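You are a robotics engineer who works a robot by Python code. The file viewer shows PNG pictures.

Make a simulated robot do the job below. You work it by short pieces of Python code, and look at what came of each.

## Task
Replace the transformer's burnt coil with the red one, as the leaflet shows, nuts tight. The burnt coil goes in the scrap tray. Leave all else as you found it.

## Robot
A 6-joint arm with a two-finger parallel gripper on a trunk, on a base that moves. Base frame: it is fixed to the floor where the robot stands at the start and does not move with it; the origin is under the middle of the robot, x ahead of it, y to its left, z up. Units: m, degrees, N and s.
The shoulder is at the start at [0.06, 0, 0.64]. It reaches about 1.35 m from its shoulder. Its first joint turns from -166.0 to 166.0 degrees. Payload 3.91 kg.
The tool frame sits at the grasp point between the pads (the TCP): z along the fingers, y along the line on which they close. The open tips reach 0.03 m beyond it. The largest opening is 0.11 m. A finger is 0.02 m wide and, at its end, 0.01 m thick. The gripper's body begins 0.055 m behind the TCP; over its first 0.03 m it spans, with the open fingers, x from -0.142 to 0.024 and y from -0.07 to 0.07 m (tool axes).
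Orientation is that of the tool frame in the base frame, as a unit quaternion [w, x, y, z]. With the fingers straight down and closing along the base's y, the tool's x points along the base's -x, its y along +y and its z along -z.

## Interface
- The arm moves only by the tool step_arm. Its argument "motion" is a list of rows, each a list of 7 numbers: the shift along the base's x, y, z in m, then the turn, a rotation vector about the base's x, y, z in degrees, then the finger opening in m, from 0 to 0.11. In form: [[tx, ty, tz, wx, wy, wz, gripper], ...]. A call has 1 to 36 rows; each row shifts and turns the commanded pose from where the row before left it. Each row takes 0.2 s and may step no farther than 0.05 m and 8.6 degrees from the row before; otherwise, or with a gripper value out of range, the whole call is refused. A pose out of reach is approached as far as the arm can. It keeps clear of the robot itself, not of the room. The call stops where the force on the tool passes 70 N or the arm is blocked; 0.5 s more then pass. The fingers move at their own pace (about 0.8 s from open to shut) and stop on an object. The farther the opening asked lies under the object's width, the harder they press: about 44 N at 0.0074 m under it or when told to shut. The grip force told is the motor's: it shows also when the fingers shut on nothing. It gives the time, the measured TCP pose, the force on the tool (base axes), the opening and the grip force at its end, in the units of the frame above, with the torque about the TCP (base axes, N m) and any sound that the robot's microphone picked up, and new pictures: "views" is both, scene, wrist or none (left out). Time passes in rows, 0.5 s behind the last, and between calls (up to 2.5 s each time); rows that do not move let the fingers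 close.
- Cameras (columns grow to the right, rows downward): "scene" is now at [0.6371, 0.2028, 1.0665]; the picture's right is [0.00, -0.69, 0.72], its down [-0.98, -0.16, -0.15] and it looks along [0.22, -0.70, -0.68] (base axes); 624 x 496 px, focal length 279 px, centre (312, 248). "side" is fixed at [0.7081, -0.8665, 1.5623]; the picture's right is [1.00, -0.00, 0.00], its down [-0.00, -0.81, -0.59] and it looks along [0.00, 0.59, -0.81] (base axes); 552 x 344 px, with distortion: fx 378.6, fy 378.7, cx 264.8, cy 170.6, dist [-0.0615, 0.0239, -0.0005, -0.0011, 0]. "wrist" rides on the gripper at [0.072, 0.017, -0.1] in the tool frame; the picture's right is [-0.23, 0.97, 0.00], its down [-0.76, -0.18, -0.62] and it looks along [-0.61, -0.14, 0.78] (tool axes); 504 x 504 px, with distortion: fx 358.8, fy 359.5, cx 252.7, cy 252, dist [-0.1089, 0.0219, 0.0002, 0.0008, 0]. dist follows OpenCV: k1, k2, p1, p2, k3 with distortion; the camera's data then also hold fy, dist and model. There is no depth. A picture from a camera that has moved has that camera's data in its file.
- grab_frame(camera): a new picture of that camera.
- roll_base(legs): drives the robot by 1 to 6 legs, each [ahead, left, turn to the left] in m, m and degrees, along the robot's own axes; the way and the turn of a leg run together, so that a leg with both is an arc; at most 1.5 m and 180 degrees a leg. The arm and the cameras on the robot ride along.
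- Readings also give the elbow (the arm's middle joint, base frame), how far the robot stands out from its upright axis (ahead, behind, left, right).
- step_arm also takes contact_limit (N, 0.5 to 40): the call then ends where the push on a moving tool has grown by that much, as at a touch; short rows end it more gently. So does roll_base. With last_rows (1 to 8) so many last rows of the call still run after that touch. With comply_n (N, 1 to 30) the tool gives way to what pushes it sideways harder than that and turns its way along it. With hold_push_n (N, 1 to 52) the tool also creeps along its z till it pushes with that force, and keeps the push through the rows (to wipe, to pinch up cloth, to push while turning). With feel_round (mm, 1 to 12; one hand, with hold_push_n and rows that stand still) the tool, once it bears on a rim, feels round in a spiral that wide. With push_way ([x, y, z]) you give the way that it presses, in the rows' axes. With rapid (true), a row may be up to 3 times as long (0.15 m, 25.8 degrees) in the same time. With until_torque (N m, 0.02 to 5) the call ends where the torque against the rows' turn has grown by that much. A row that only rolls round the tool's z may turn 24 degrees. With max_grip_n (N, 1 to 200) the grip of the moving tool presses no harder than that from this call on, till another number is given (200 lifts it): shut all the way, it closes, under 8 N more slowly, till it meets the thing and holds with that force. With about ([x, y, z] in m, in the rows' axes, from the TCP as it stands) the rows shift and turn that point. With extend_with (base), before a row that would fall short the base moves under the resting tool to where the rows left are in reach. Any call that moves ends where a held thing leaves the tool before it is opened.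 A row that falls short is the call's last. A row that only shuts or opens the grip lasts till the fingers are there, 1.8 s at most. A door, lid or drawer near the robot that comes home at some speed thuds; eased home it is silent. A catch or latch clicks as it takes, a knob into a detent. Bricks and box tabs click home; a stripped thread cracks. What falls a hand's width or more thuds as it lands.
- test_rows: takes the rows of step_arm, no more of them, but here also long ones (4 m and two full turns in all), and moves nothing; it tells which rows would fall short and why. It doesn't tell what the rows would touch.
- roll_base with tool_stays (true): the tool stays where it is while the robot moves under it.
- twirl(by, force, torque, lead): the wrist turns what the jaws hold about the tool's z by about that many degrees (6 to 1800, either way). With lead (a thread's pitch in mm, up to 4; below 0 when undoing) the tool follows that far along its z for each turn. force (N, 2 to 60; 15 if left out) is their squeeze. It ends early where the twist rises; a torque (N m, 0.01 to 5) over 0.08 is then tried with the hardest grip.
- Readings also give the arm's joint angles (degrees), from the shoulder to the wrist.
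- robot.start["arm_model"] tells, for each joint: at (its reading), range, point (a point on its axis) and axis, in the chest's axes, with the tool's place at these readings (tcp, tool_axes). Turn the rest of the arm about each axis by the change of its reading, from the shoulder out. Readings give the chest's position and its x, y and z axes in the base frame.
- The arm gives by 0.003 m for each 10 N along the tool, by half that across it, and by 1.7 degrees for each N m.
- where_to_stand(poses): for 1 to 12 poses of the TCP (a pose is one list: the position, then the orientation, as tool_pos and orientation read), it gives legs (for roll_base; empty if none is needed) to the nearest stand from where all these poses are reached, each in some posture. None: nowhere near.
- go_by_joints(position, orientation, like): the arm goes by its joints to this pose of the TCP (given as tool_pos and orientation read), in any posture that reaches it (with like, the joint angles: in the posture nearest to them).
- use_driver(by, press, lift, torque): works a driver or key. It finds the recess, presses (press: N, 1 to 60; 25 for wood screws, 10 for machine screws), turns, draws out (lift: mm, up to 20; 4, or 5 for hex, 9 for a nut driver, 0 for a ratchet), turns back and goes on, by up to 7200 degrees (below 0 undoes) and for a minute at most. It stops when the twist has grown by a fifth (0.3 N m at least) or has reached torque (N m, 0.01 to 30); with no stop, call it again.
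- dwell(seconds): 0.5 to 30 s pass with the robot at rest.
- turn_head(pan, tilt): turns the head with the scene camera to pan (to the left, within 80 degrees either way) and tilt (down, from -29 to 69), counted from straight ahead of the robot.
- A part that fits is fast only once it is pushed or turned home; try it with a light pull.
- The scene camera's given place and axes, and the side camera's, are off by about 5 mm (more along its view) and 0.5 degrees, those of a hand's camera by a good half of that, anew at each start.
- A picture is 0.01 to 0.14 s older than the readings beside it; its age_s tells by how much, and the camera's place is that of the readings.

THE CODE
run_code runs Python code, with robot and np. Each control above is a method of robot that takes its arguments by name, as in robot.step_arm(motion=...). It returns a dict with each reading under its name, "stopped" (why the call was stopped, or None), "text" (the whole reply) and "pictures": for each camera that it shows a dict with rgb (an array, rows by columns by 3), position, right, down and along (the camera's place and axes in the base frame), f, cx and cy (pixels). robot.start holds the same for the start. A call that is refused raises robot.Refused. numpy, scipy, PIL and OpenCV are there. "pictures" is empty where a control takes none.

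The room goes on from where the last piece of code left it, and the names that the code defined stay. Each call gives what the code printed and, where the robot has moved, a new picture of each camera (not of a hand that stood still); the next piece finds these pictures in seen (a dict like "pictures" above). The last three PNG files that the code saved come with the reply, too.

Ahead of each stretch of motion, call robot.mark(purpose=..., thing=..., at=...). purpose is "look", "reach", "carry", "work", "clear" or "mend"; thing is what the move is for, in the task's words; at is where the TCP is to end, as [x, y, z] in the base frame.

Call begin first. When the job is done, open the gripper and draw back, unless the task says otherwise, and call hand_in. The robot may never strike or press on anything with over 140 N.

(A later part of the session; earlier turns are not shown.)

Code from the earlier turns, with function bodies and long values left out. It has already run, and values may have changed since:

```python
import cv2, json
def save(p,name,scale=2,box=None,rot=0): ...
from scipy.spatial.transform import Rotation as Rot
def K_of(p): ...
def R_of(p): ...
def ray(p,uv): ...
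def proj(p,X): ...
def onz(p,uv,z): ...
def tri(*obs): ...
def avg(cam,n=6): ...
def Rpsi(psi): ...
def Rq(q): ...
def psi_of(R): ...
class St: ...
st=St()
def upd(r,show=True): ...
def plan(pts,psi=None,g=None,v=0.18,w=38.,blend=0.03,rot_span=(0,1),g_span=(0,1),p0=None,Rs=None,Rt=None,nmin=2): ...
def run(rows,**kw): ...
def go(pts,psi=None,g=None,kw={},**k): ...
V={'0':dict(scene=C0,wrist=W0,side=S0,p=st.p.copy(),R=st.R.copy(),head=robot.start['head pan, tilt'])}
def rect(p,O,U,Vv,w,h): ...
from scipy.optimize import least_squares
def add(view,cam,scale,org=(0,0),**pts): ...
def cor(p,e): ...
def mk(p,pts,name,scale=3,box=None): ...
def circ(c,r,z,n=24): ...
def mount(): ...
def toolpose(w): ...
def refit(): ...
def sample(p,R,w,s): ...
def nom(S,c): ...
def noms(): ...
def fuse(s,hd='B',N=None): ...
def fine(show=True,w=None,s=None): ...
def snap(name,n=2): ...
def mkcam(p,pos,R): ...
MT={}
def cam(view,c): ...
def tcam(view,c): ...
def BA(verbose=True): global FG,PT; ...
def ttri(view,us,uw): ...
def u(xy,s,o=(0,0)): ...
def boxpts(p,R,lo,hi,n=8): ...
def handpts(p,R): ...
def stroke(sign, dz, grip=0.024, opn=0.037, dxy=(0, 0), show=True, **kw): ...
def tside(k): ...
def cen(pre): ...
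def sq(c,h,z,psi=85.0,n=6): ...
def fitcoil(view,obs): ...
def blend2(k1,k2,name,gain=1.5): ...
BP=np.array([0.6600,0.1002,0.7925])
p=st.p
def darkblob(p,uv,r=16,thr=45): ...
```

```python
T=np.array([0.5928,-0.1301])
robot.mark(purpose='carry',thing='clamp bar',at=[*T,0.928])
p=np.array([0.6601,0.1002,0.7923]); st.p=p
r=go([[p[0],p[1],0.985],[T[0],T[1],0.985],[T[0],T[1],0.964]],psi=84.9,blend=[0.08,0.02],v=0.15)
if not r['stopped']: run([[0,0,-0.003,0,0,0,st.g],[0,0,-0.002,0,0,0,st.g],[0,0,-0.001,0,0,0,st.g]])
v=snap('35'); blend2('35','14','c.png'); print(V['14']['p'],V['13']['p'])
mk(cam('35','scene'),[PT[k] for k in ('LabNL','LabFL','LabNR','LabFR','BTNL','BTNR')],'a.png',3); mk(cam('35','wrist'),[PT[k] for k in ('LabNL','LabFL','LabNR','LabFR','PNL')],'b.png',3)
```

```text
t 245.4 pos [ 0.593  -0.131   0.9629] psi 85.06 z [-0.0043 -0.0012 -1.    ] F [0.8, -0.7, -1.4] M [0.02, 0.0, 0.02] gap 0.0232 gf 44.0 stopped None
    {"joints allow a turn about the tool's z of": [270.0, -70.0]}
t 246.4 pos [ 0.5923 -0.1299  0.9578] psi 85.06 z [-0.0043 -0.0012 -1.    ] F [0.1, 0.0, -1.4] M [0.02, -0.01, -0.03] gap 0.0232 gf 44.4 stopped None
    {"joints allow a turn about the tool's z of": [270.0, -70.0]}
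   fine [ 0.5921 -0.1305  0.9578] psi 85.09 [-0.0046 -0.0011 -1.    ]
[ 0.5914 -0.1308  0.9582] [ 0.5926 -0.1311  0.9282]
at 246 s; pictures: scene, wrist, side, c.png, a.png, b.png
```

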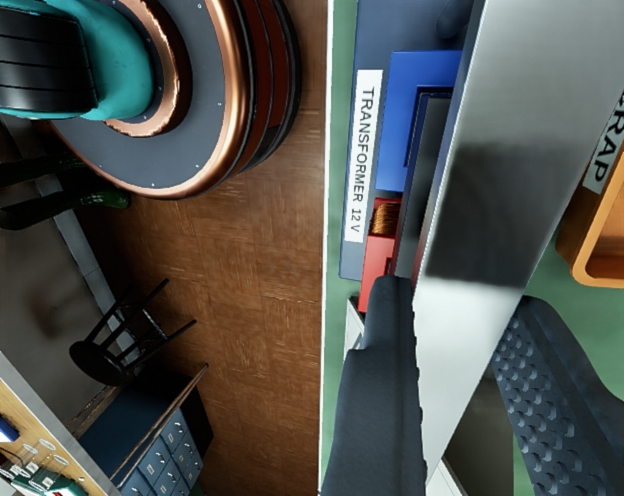

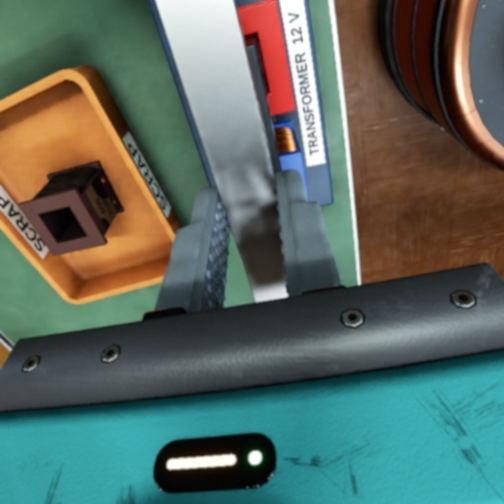

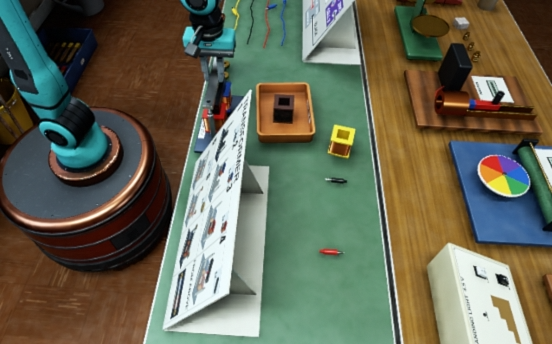

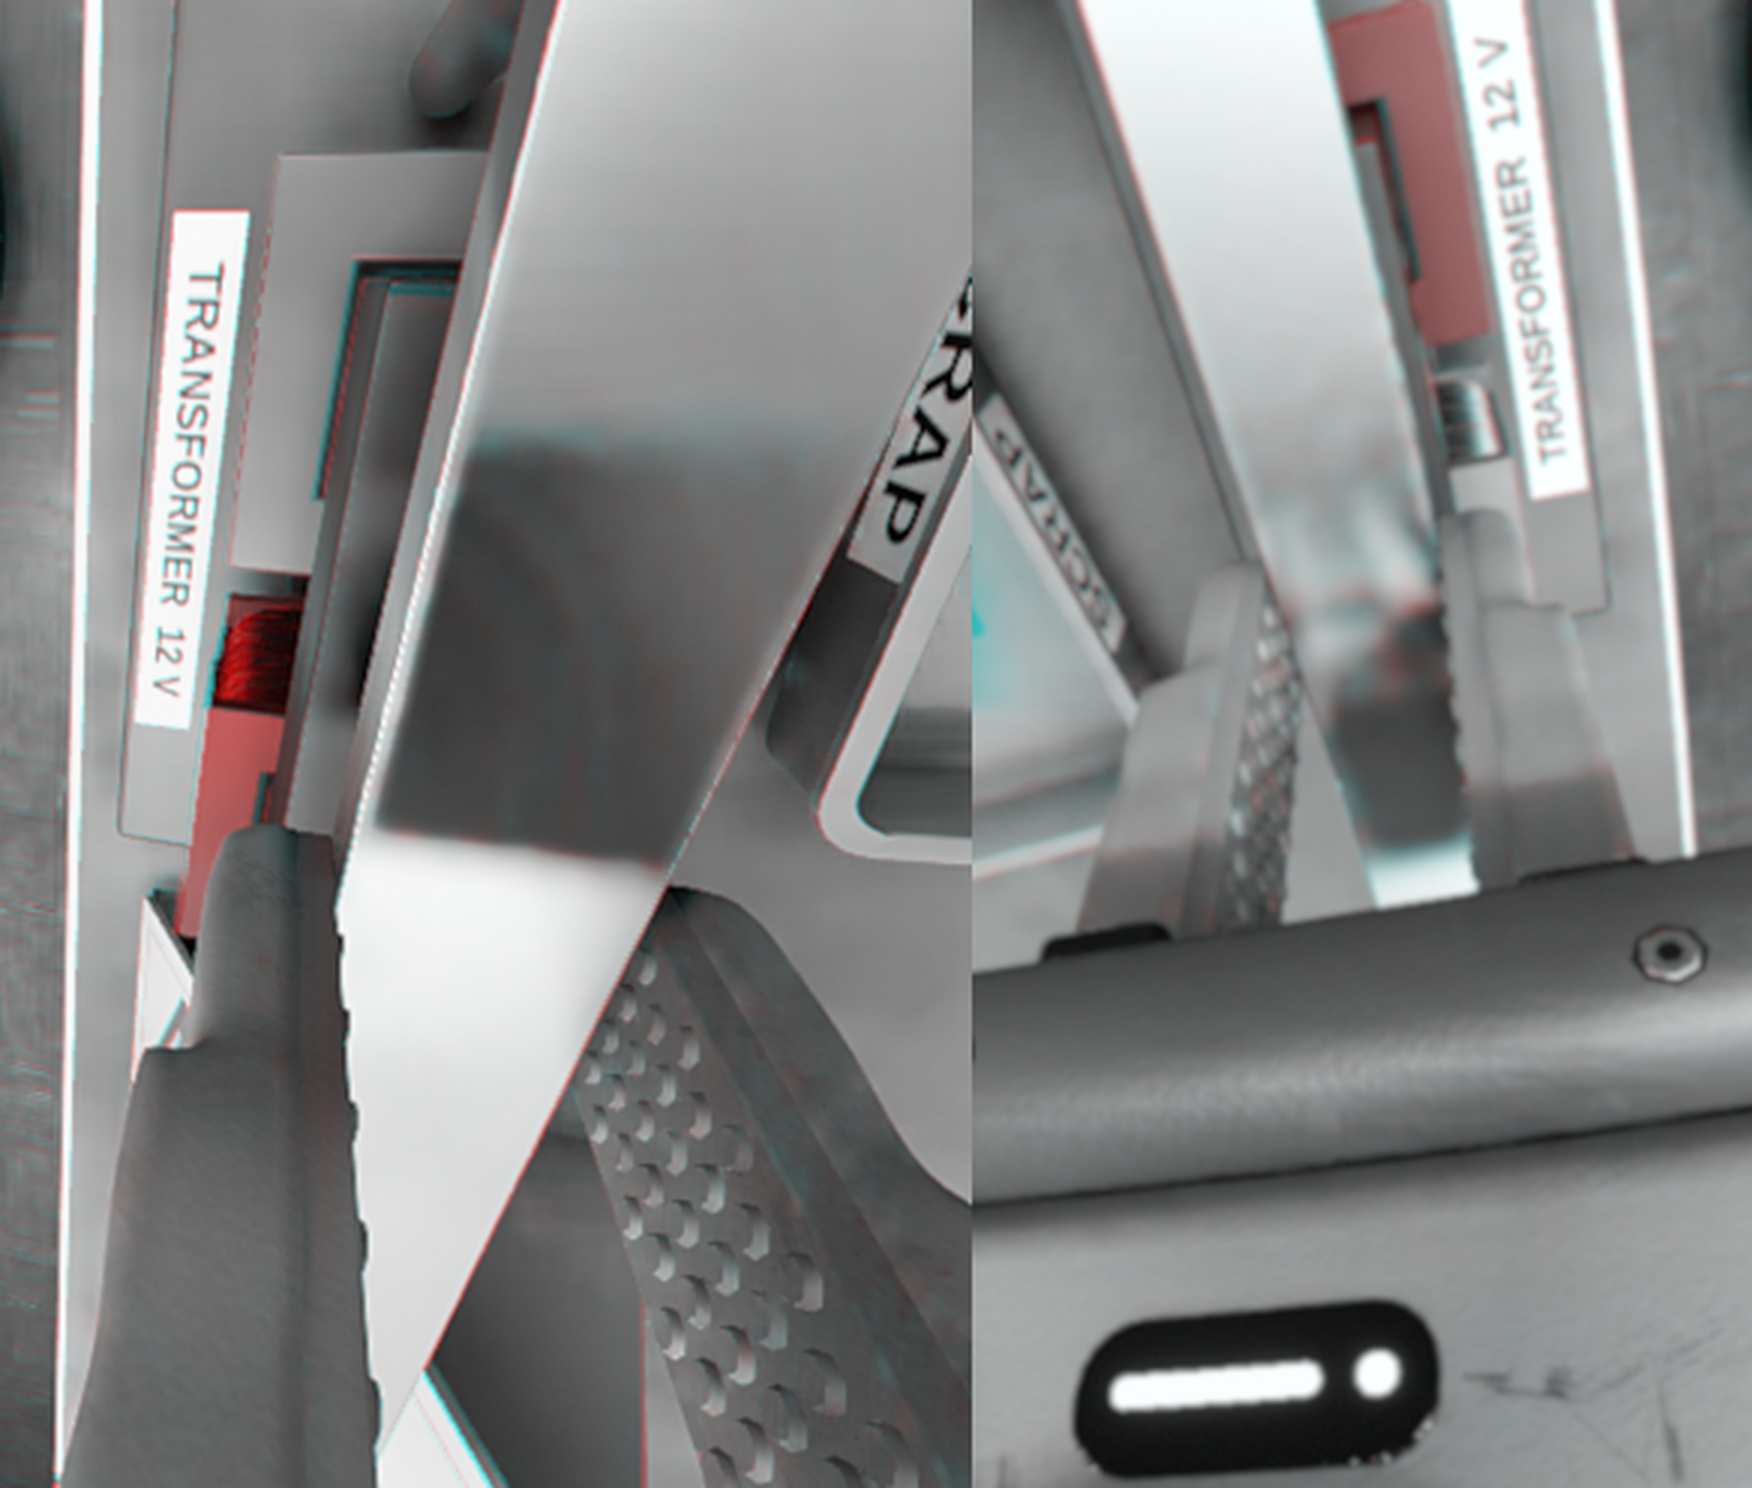

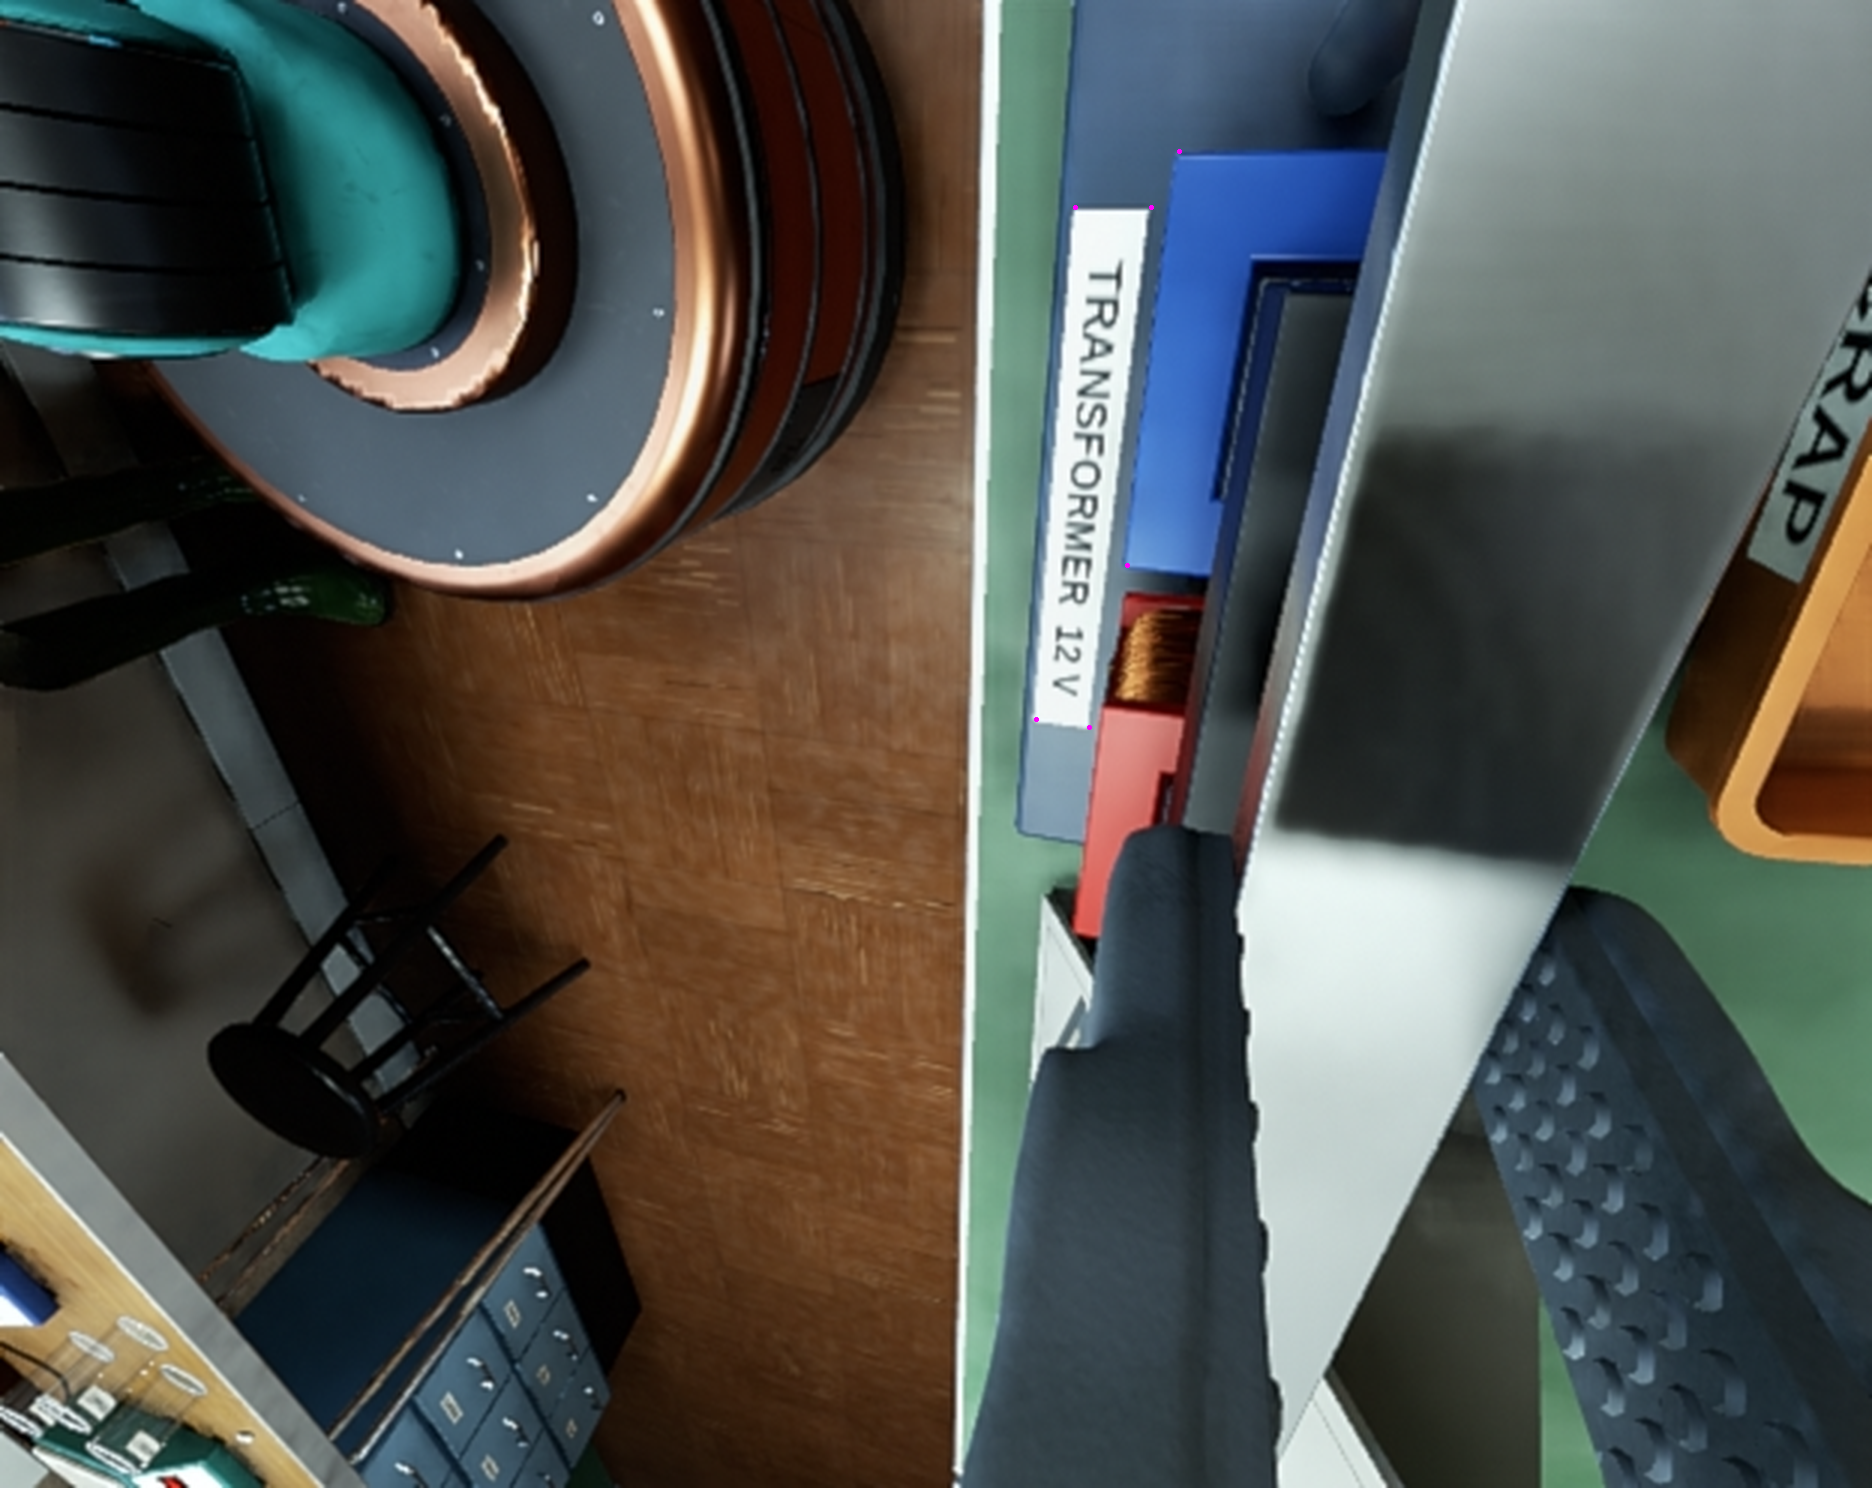

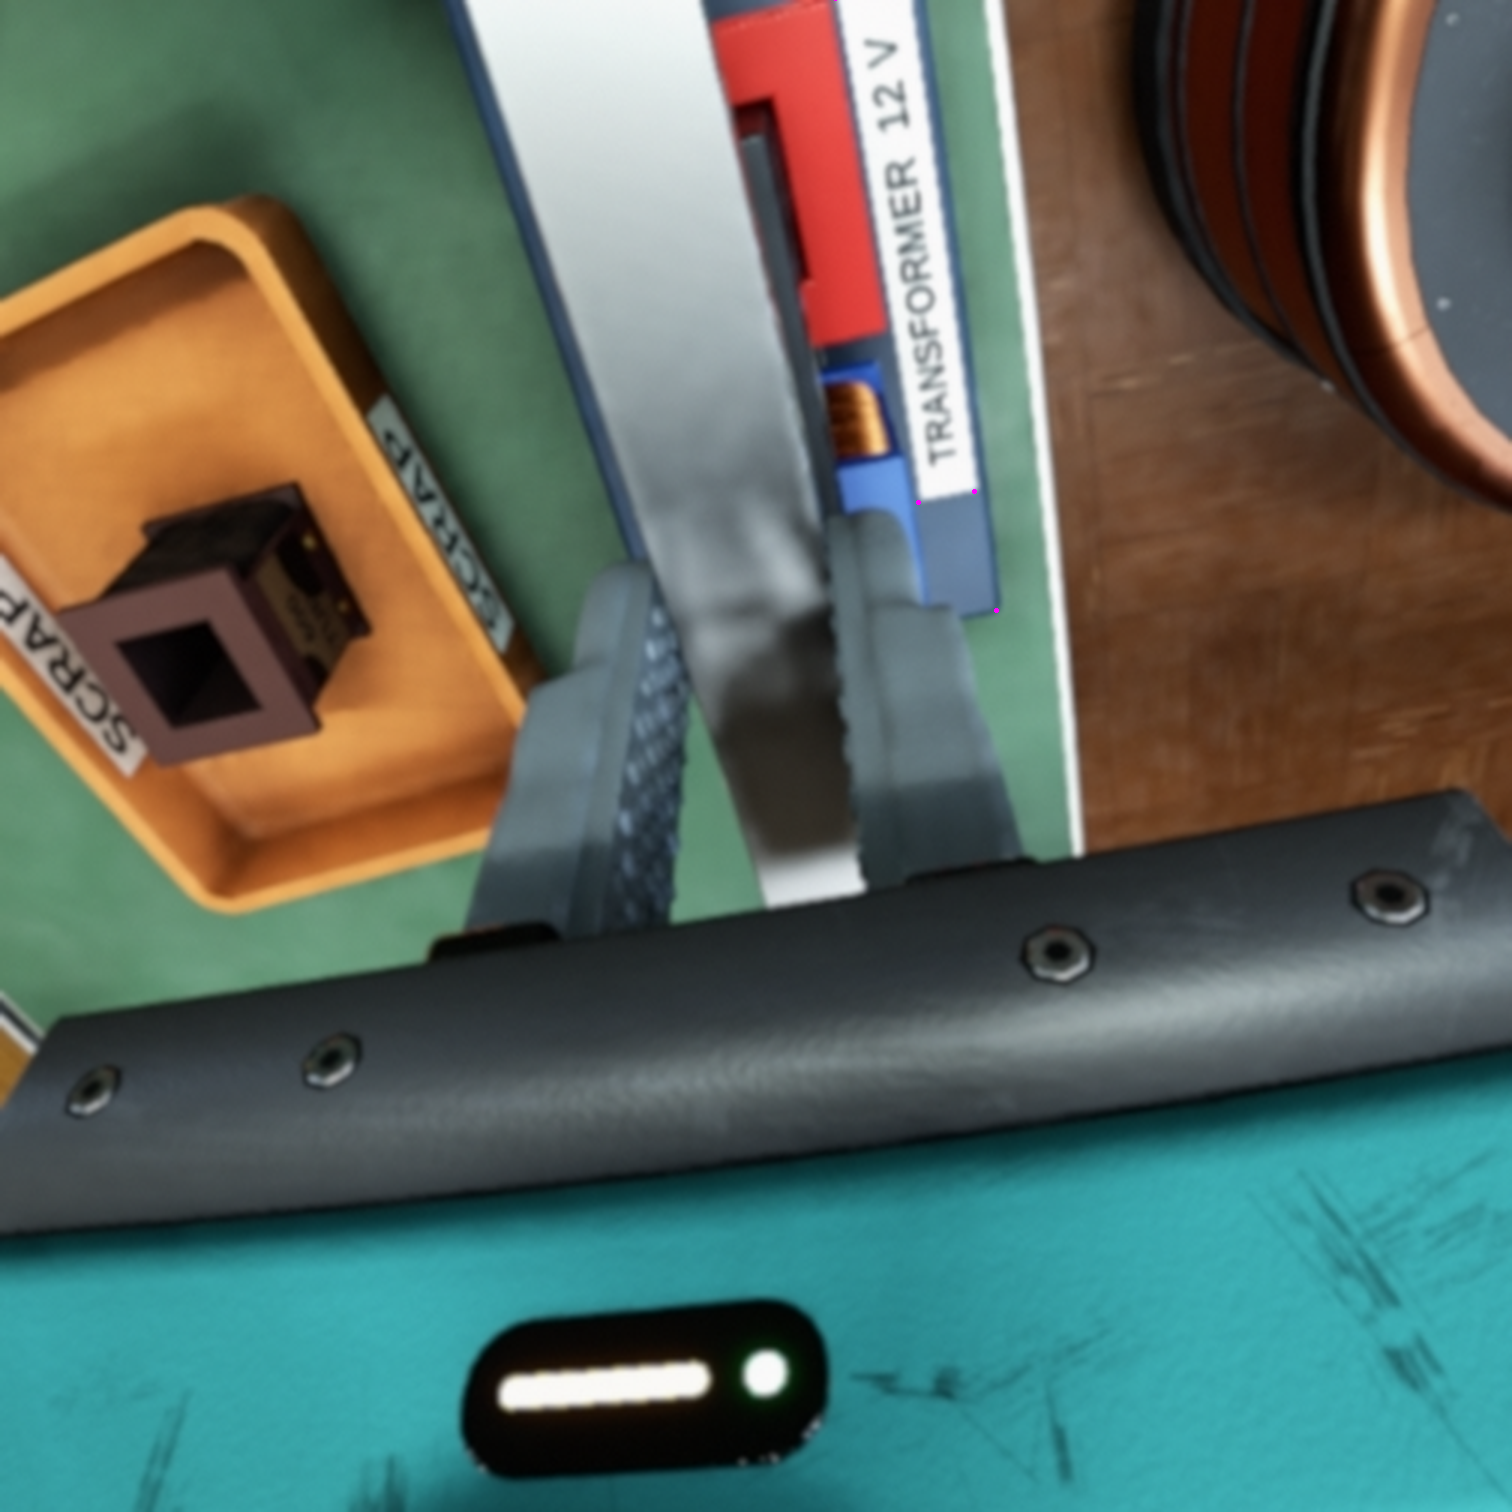

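```python
r=run([[0.0007,0.0005,-0.001,0,0,0,st.g]]+[[0,0,-0.002,0,0,0,st.g]]*4+[[0,0,-0.004,0,0,0,st.g]]*4+[[0,0,-0.002,0,0,0,st.g]]*5,contact_limit=5)
v=snap('36'); blend2('36','13','c.png'); mk(v['side'],[],'a.png',9,(180,30,270,150))
```

```text
t 248.9 pos [ 0.5935 -0.1301  0.9365] psi 85.06 z [-0.0044 -0.0041 -1.    ] F [-0.4, -2.8, -2.5] M [-0.07, -0.03, 0.01] gap 0.0232 gf 43.7 stopped stopped in row 10: the force on the tool changed by as much as was asked; the commanded pose now lies on the row's line, as far along as the tool got
    {"joints allow a turn about the tool's z of": [270.0, -70.0], 'stopped in row 10': "the force on the tool changed by as much as was asked; the commanded pose now lies on the row's line, as far along as the tool got"}
   fine [ 0.5934 -0.1302  0.9372] psi 85.05 [-0.0044 -0.0029 -1.    ]
at 249 s; pictures: scene, wrist, side, c.png, a.png
```

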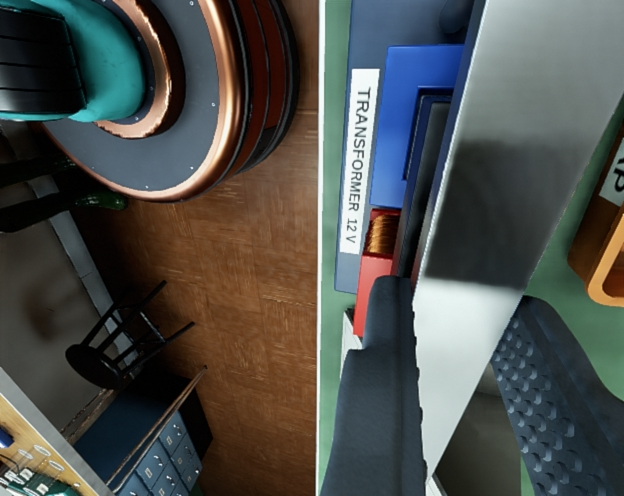

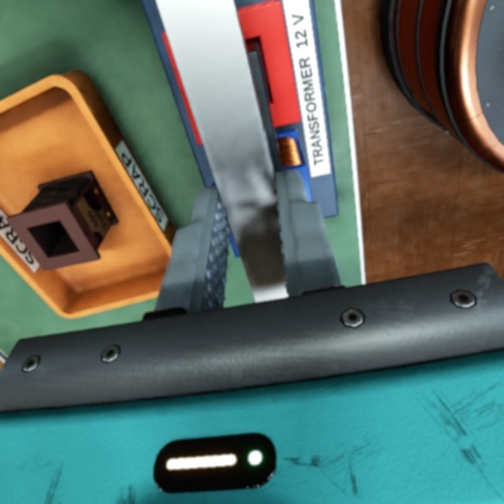

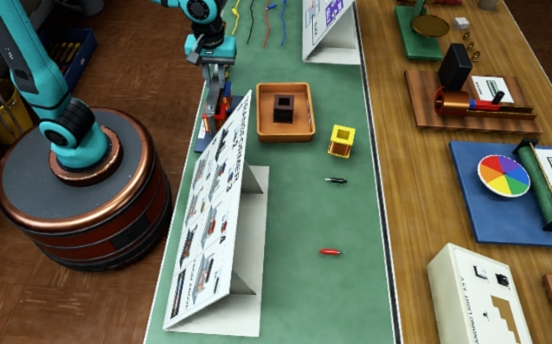

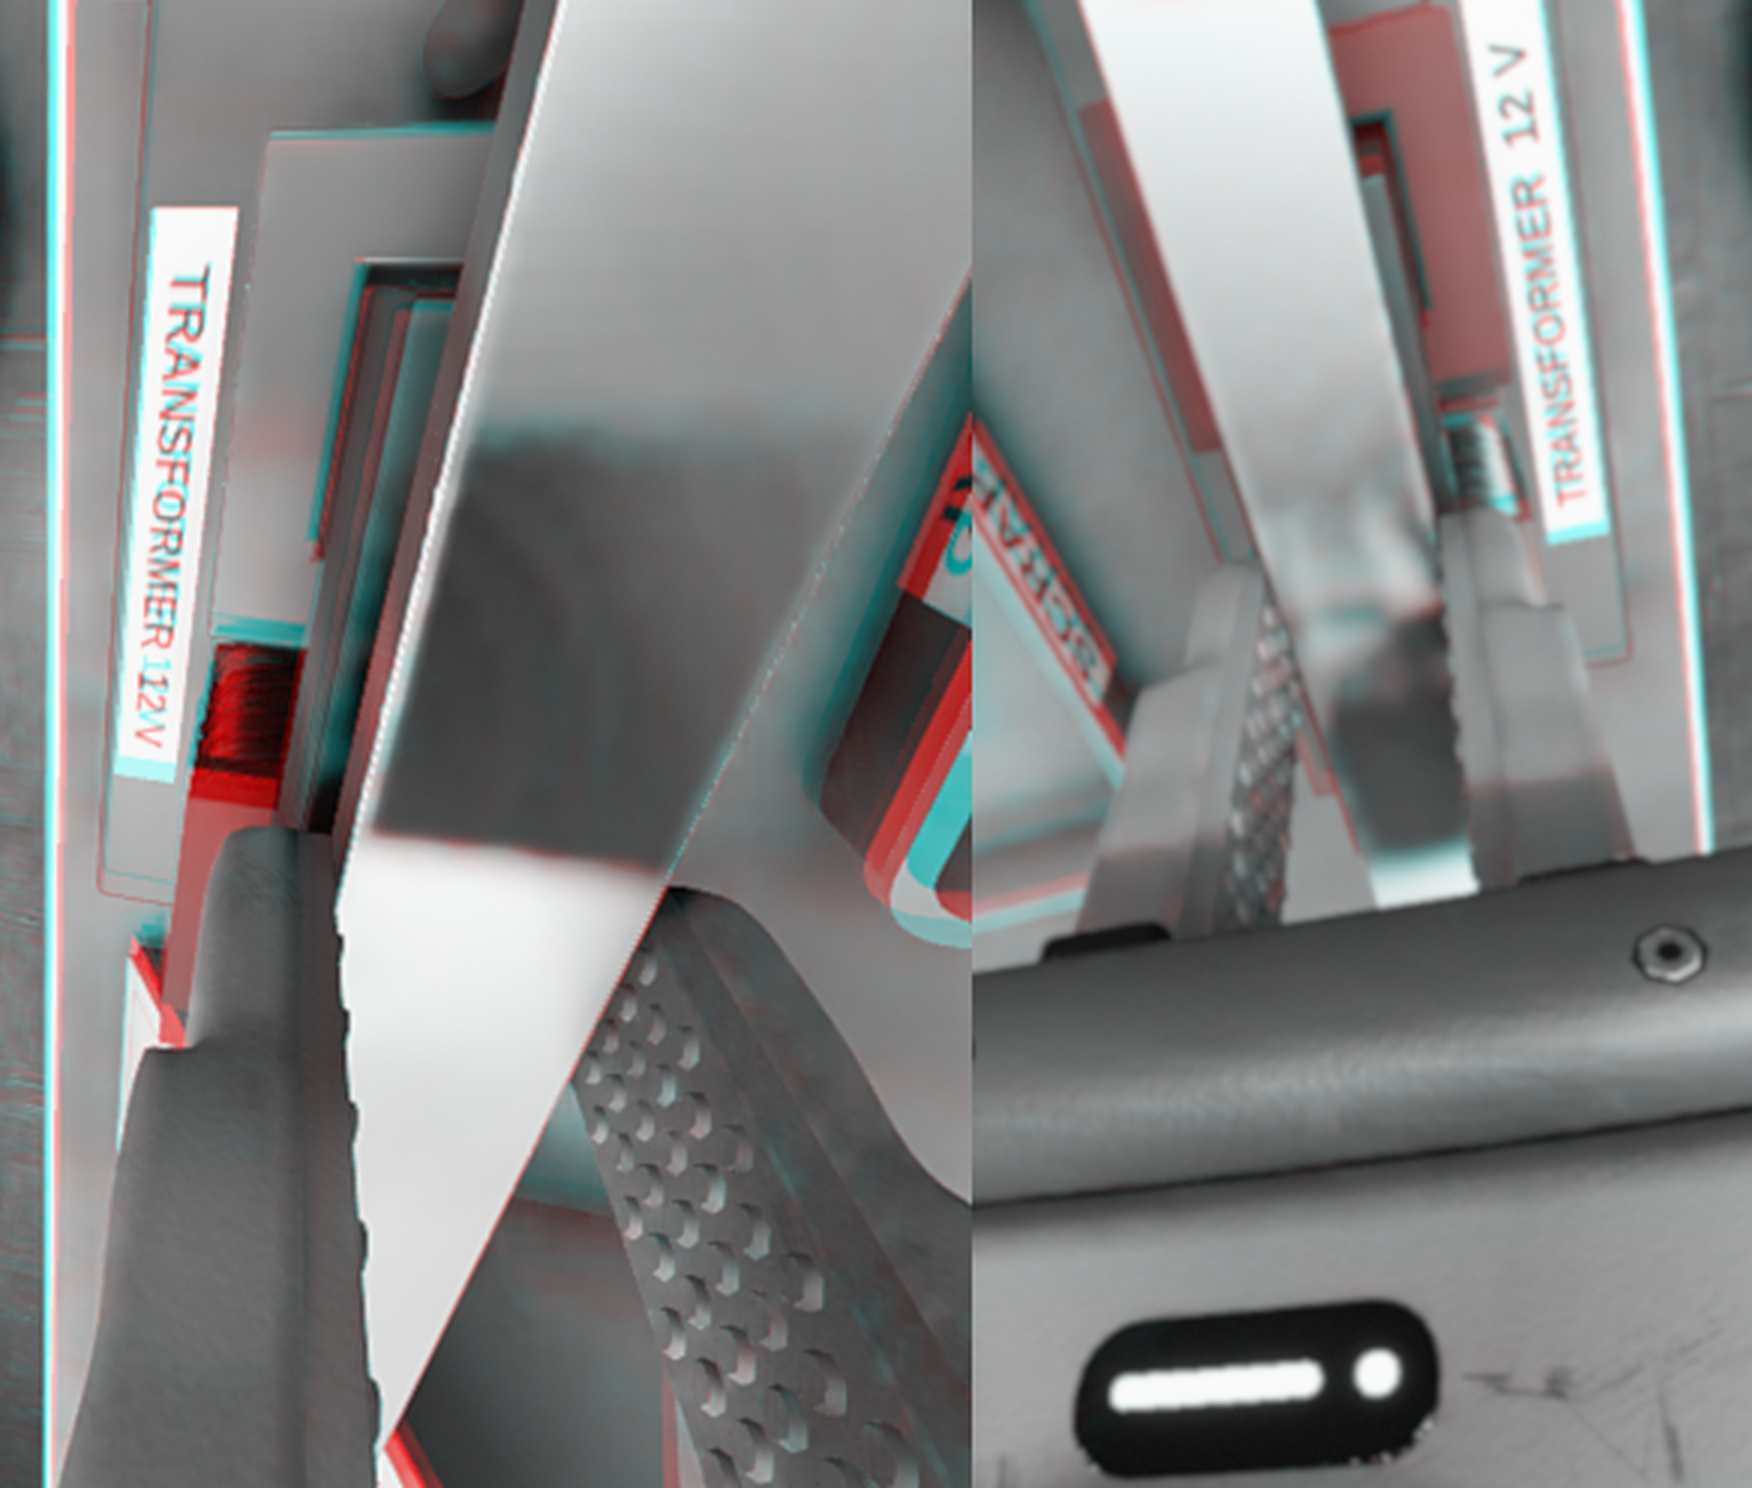

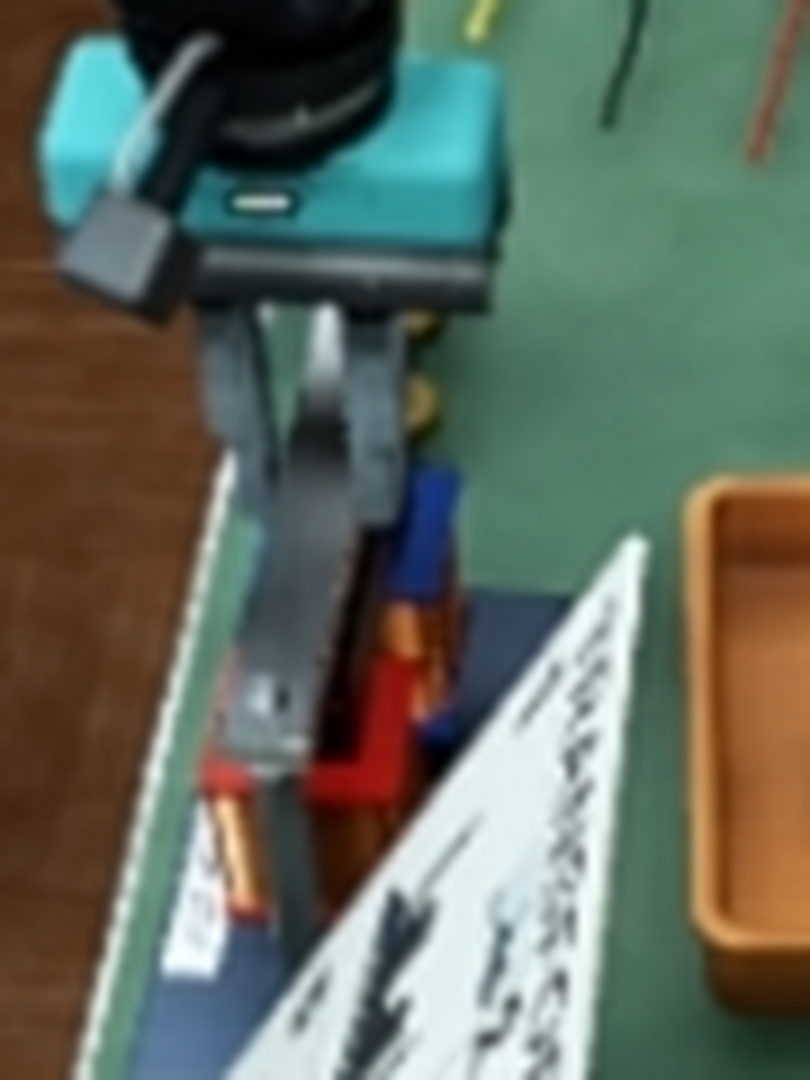

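```python
r=run([[-0.0006,-0.0009,-0.001,0,0,0,st.g]]+[[0,0,-0.002,0,0,0,st.g]]*6,contact_limit=7)
v=snap('37'); blend2('37','13','c.png')
```

```text
t 250.4 pos [ 0.5926 -0.1306  0.9359] psi 85.06 z [-0.0043 -0.0012 -1.    ] F [0.0, -0.8, -0.6] M [-0.01, 0.0, -0.01] gap 0.0232 gf 43.8 stopped stopped in row 5: the force on the tool changed by as much as was asked; the commanded pose now lies on the row's line, as far along as the tool got
    {"joints allow a turn about the tool's z of": [270.0, -70.0], 'stopped in row 5': "the force on the tool changed by as much as was asked; the commanded pose now lies on the row's line, as far along as the tool got"}
   fine [ 0.5931 -0.1303  0.9354] psi 85.10 [-0.0043 -0.0002 -1.    ]
at 250 s; pictures: scene, wrist, side, c.png
```

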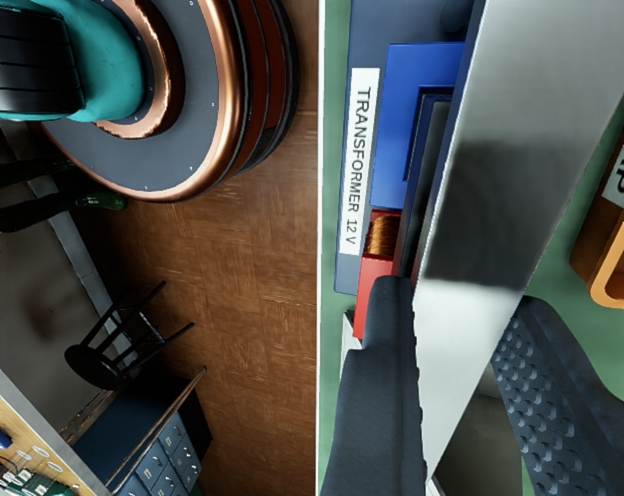

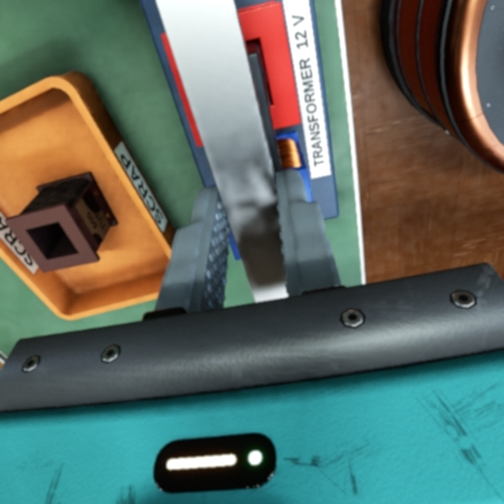

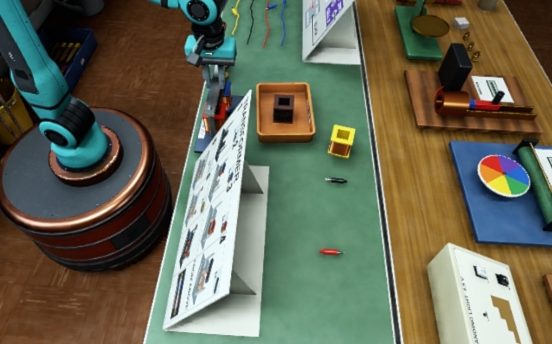

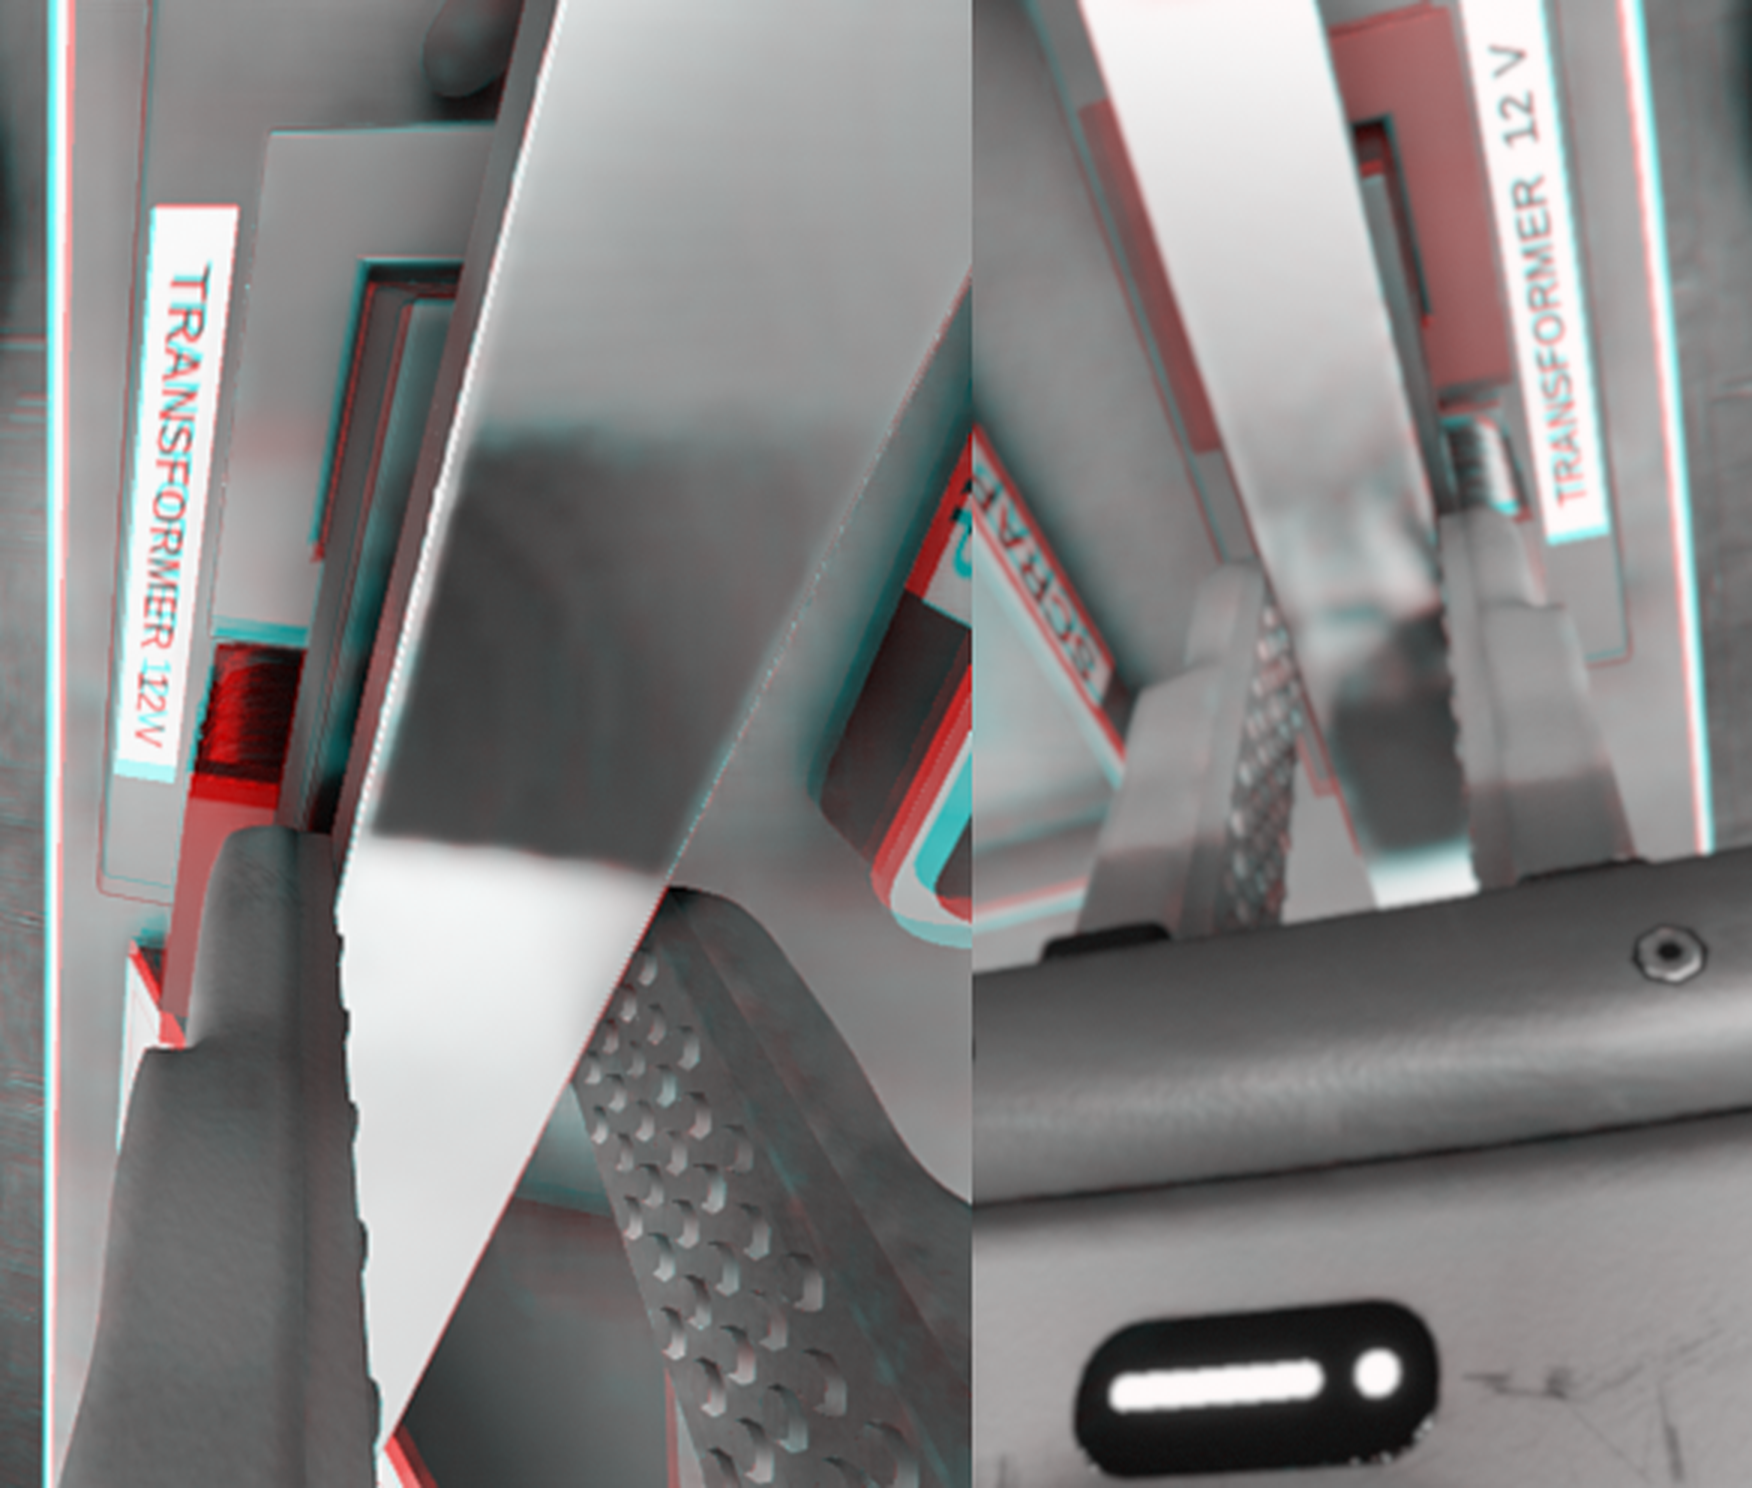

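```python
from scipy.ndimage import map_coordinates, gaussian_filter
def grid(c,hx,hy,z,n1,n2):
    R=Rpsi(85.0)[:2,:2]; a,b=np.meshgrid(np.linspace(-hx,hx,n1),np.linspace(-hy,hy,n2))
    P=np.array(c[:2])+np.c_[a.ravel(),b.ravel()]@R.T; return np.c_[P,np.full(len(P),z)]
LABC=np.mean([PT['Lab'+k] for k in ('NL','FL','NR','FR')],0)
def samp(p,X):
    uv=proj(p,X)-0.5; g=gaussian_filter(p['rgb'].mean(-1),0.9)
    s=map_coordinates(g,[uv[:,1],uv[:,0]],order=1,mode='nearest'); return (s-s.mean())/s.std()
def relpose(k,ref):
    G={'scene':[grid(LABC,0.068,0.009,LABC[2],140,20),grid(PT['BTNL']+[0.003,-0.008,0],0.011,0.004,0.862,40,20)],'wrist':[grid(LABC+[0.0005,0.007,0],0.062,0.008,LABC[2],130,20)]}
    S={c:[samp(cam(ref,c),X) for X in G[c]] for c in G}
    def res(x):
        p=V[k]['p']+x[:3]; R=Rot.from_rotvec(x[3:]).as_matrix()@V[k]['R']; out=[]
        for c in G:
            m=MT['wrist' if c=='wrist' else 'B']; cc=mkcam(V[k][c],p+R@m[0],R@m[1])
            out+=[samp(cc,X)-s for X,s in zip(G[c],S[c])]
        return np.r_[np.concatenate(out),x[:3]/0.0005,x[3:]/0.0012]
    s=least_squares(res,np.zeros(6),x_scale=0.001,diff_step=None); x=s.x
    return V[k]['p']+x[:3],Rot.from_rotvec(x[3:]).as_matrix()@V[k]['R']
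def baredge(k):
    out=[]
    for c,xs in (('wrist',(0.07,0.05)),('scene',(-0.045,-0.03,0.03,0.05))):
        for x0 in xs:
            e=[]
            for y0 in ((-0.0125,0.0115) if c=='wrist' else (-0.0125,)):
                ys=np.linspace(y0-0.002,y0+0.002,81); pr=0
                for dx in np.linspace(-0.003,0.003,13):
                    uv=proj(tcam(k,c),np.c_[np.full(81,x0+dx),ys,np.full(81,0.0217)])-0.5
                    pr=pr+map_coordinates(V[k][c]['rgb'][...,2],[uv[:,1],uv[:,0]],order=1)
                g=np.diff(pr)**2; e.append(((ys[1:]+ys[:-1])/2*g).sum()/g.sum())
            out.append((c[0],x0,np.round(np.array(e)*1000,2).tolist()))
    return out
for k in ('13','14','35','36','37'):
    p,R=relpose(k,'13'); print(k,p,'bar bottom',p+R@[0,0,0.03],'psi %.2f'%psi_of(R),R[:,2]); print('    ',baredge(k))
```

```text
13 [ 0.5926 -0.1311  0.9282] bar bottom [ 0.5926 -0.1309  0.8982] psi 85.03 [ 0.0001  0.0055 -1.    ]
     [('w', 0.07, [-12.47, 11.53]), ('w', 0.05, [-12.57, 11.45]), ('s', -0.045, [-12.22]), ('s', -0.03, [-11.87]), ('s', 0.03, [-12.33]), ('s', 0.05, [-12.39])]
14 [ 0.5914 -0.1315  0.9579] bar bottom [ 0.5914 -0.1313  0.9279] psi 85.02 [ 0.0008  0.0061 -1.    ]
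     [('w', 0.07, [-12.45, 11.56]), ('w', 0.05, [-12.46, 11.5]), ('s', -0.045, [-12.54]), ('s', -0.03, [-12.29]), ('s', 0.03, [-12.33]), ('s', 0.05, [-12.46])]
35 [ 0.5924 -0.1311  0.9576] bar bottom [ 0.5924 -0.1311  0.9276] psi 85.09 [-0.0028  0.0018 -1.    ]
     [('w', 0.07, [-12.76, 11.21]), ('w', 0.05, [-12.71, 11.29]), ('s', -0.045, [-12.61]), ('s', -0.03, [-12.33]), ('s', 0.03, [-12.57]), ('s', 0.05, [-12.67])]
36 [ 0.5934 -0.1308  0.9369] bar bottom [ 0.5933 -0.1308  0.9069] psi 85.04 [-0.0039 -0.0002 -1.    ]
     [('w', 0.07, [-12.68, 11.26]), ('w', 0.05, [-12.74, 11.33]), ('s', -0.045, [-12.65]), ('s', -0.03, [-12.27]), ('s', 0.03, [-12.53]), ('s', 0.05, [-12.59])]
37 [ 0.5932 -0.1311  0.9349] bar bottom [ 0.5931 -0.1311  0.9049] psi 85.08 [-0.0037  0.0005 -1.    ]
     [('w', 0.07, [-12.67, 11.27]), ('w', 0.05, [-12.73, 11.32]), ('s', -0.045, [-12.62]), ('s', -0.03, [-12.27]), ('s', 0.03, [-12.53]), ('s', 0.05, [-12.6])]
at 250 s; pictures: none, as the robot has not moved
```

```python
r=run([[-0.0012,0,0,0,0,0,st.g],[0,0,-0.0005,0,0,0,st.g]]+[[0,0,-0.002,0,0,0,st.g]]*6,contact_limit=8)
v=snap('38')
p,R=relpose('38','13'); print(p,'bar bottom',p+R@[0,0,0.03],'psi %.2f'%psi_of(R),R[:,2]); print(baredge('38'))
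```

```text
t 252.7 pos [ 0.5916 -0.1311  0.9278] psi 84.89 z [-0.0043 -0.0012 -1.    ] F [0.5, 1.4, 1.2] M [0.01, -0.03, -0.06] gap 0.0232 gf 44.3 stopped stopped in row 8: the force on the tool changed by as much as was asked; the commanded pose now lies on the row's line, as far along as the tool got
    {"joints allow a turn about the tool's z of": [270.0, -70.0], 'stopped in row 8': "the force on the tool changed by as much as was asked; the commanded pose now lies on the row's line, as far along as the tool got"}
   fine [ 0.5919 -0.1307  0.9279] psi 84.93 [-0.003  -0.0014 -1.    ]
[ 0.5921 -0.1311  0.9279] bar bottom [ 0.592  -0.1311  0.8979] psi 84.97 [-0.0032 -0.0005 -1.    ]
[('w', 0.07, [-12.57, 11.35]), ('w', 0.05, [-12.6, 11.51]), ('s', -0.045, [-12.26]), ('s', -0.03, [-11.82]), ('s', 0.03, [-12.53]), ('s', 0.05, [-12.55])]
at 253 s; pictures: scene, wrist, side
```

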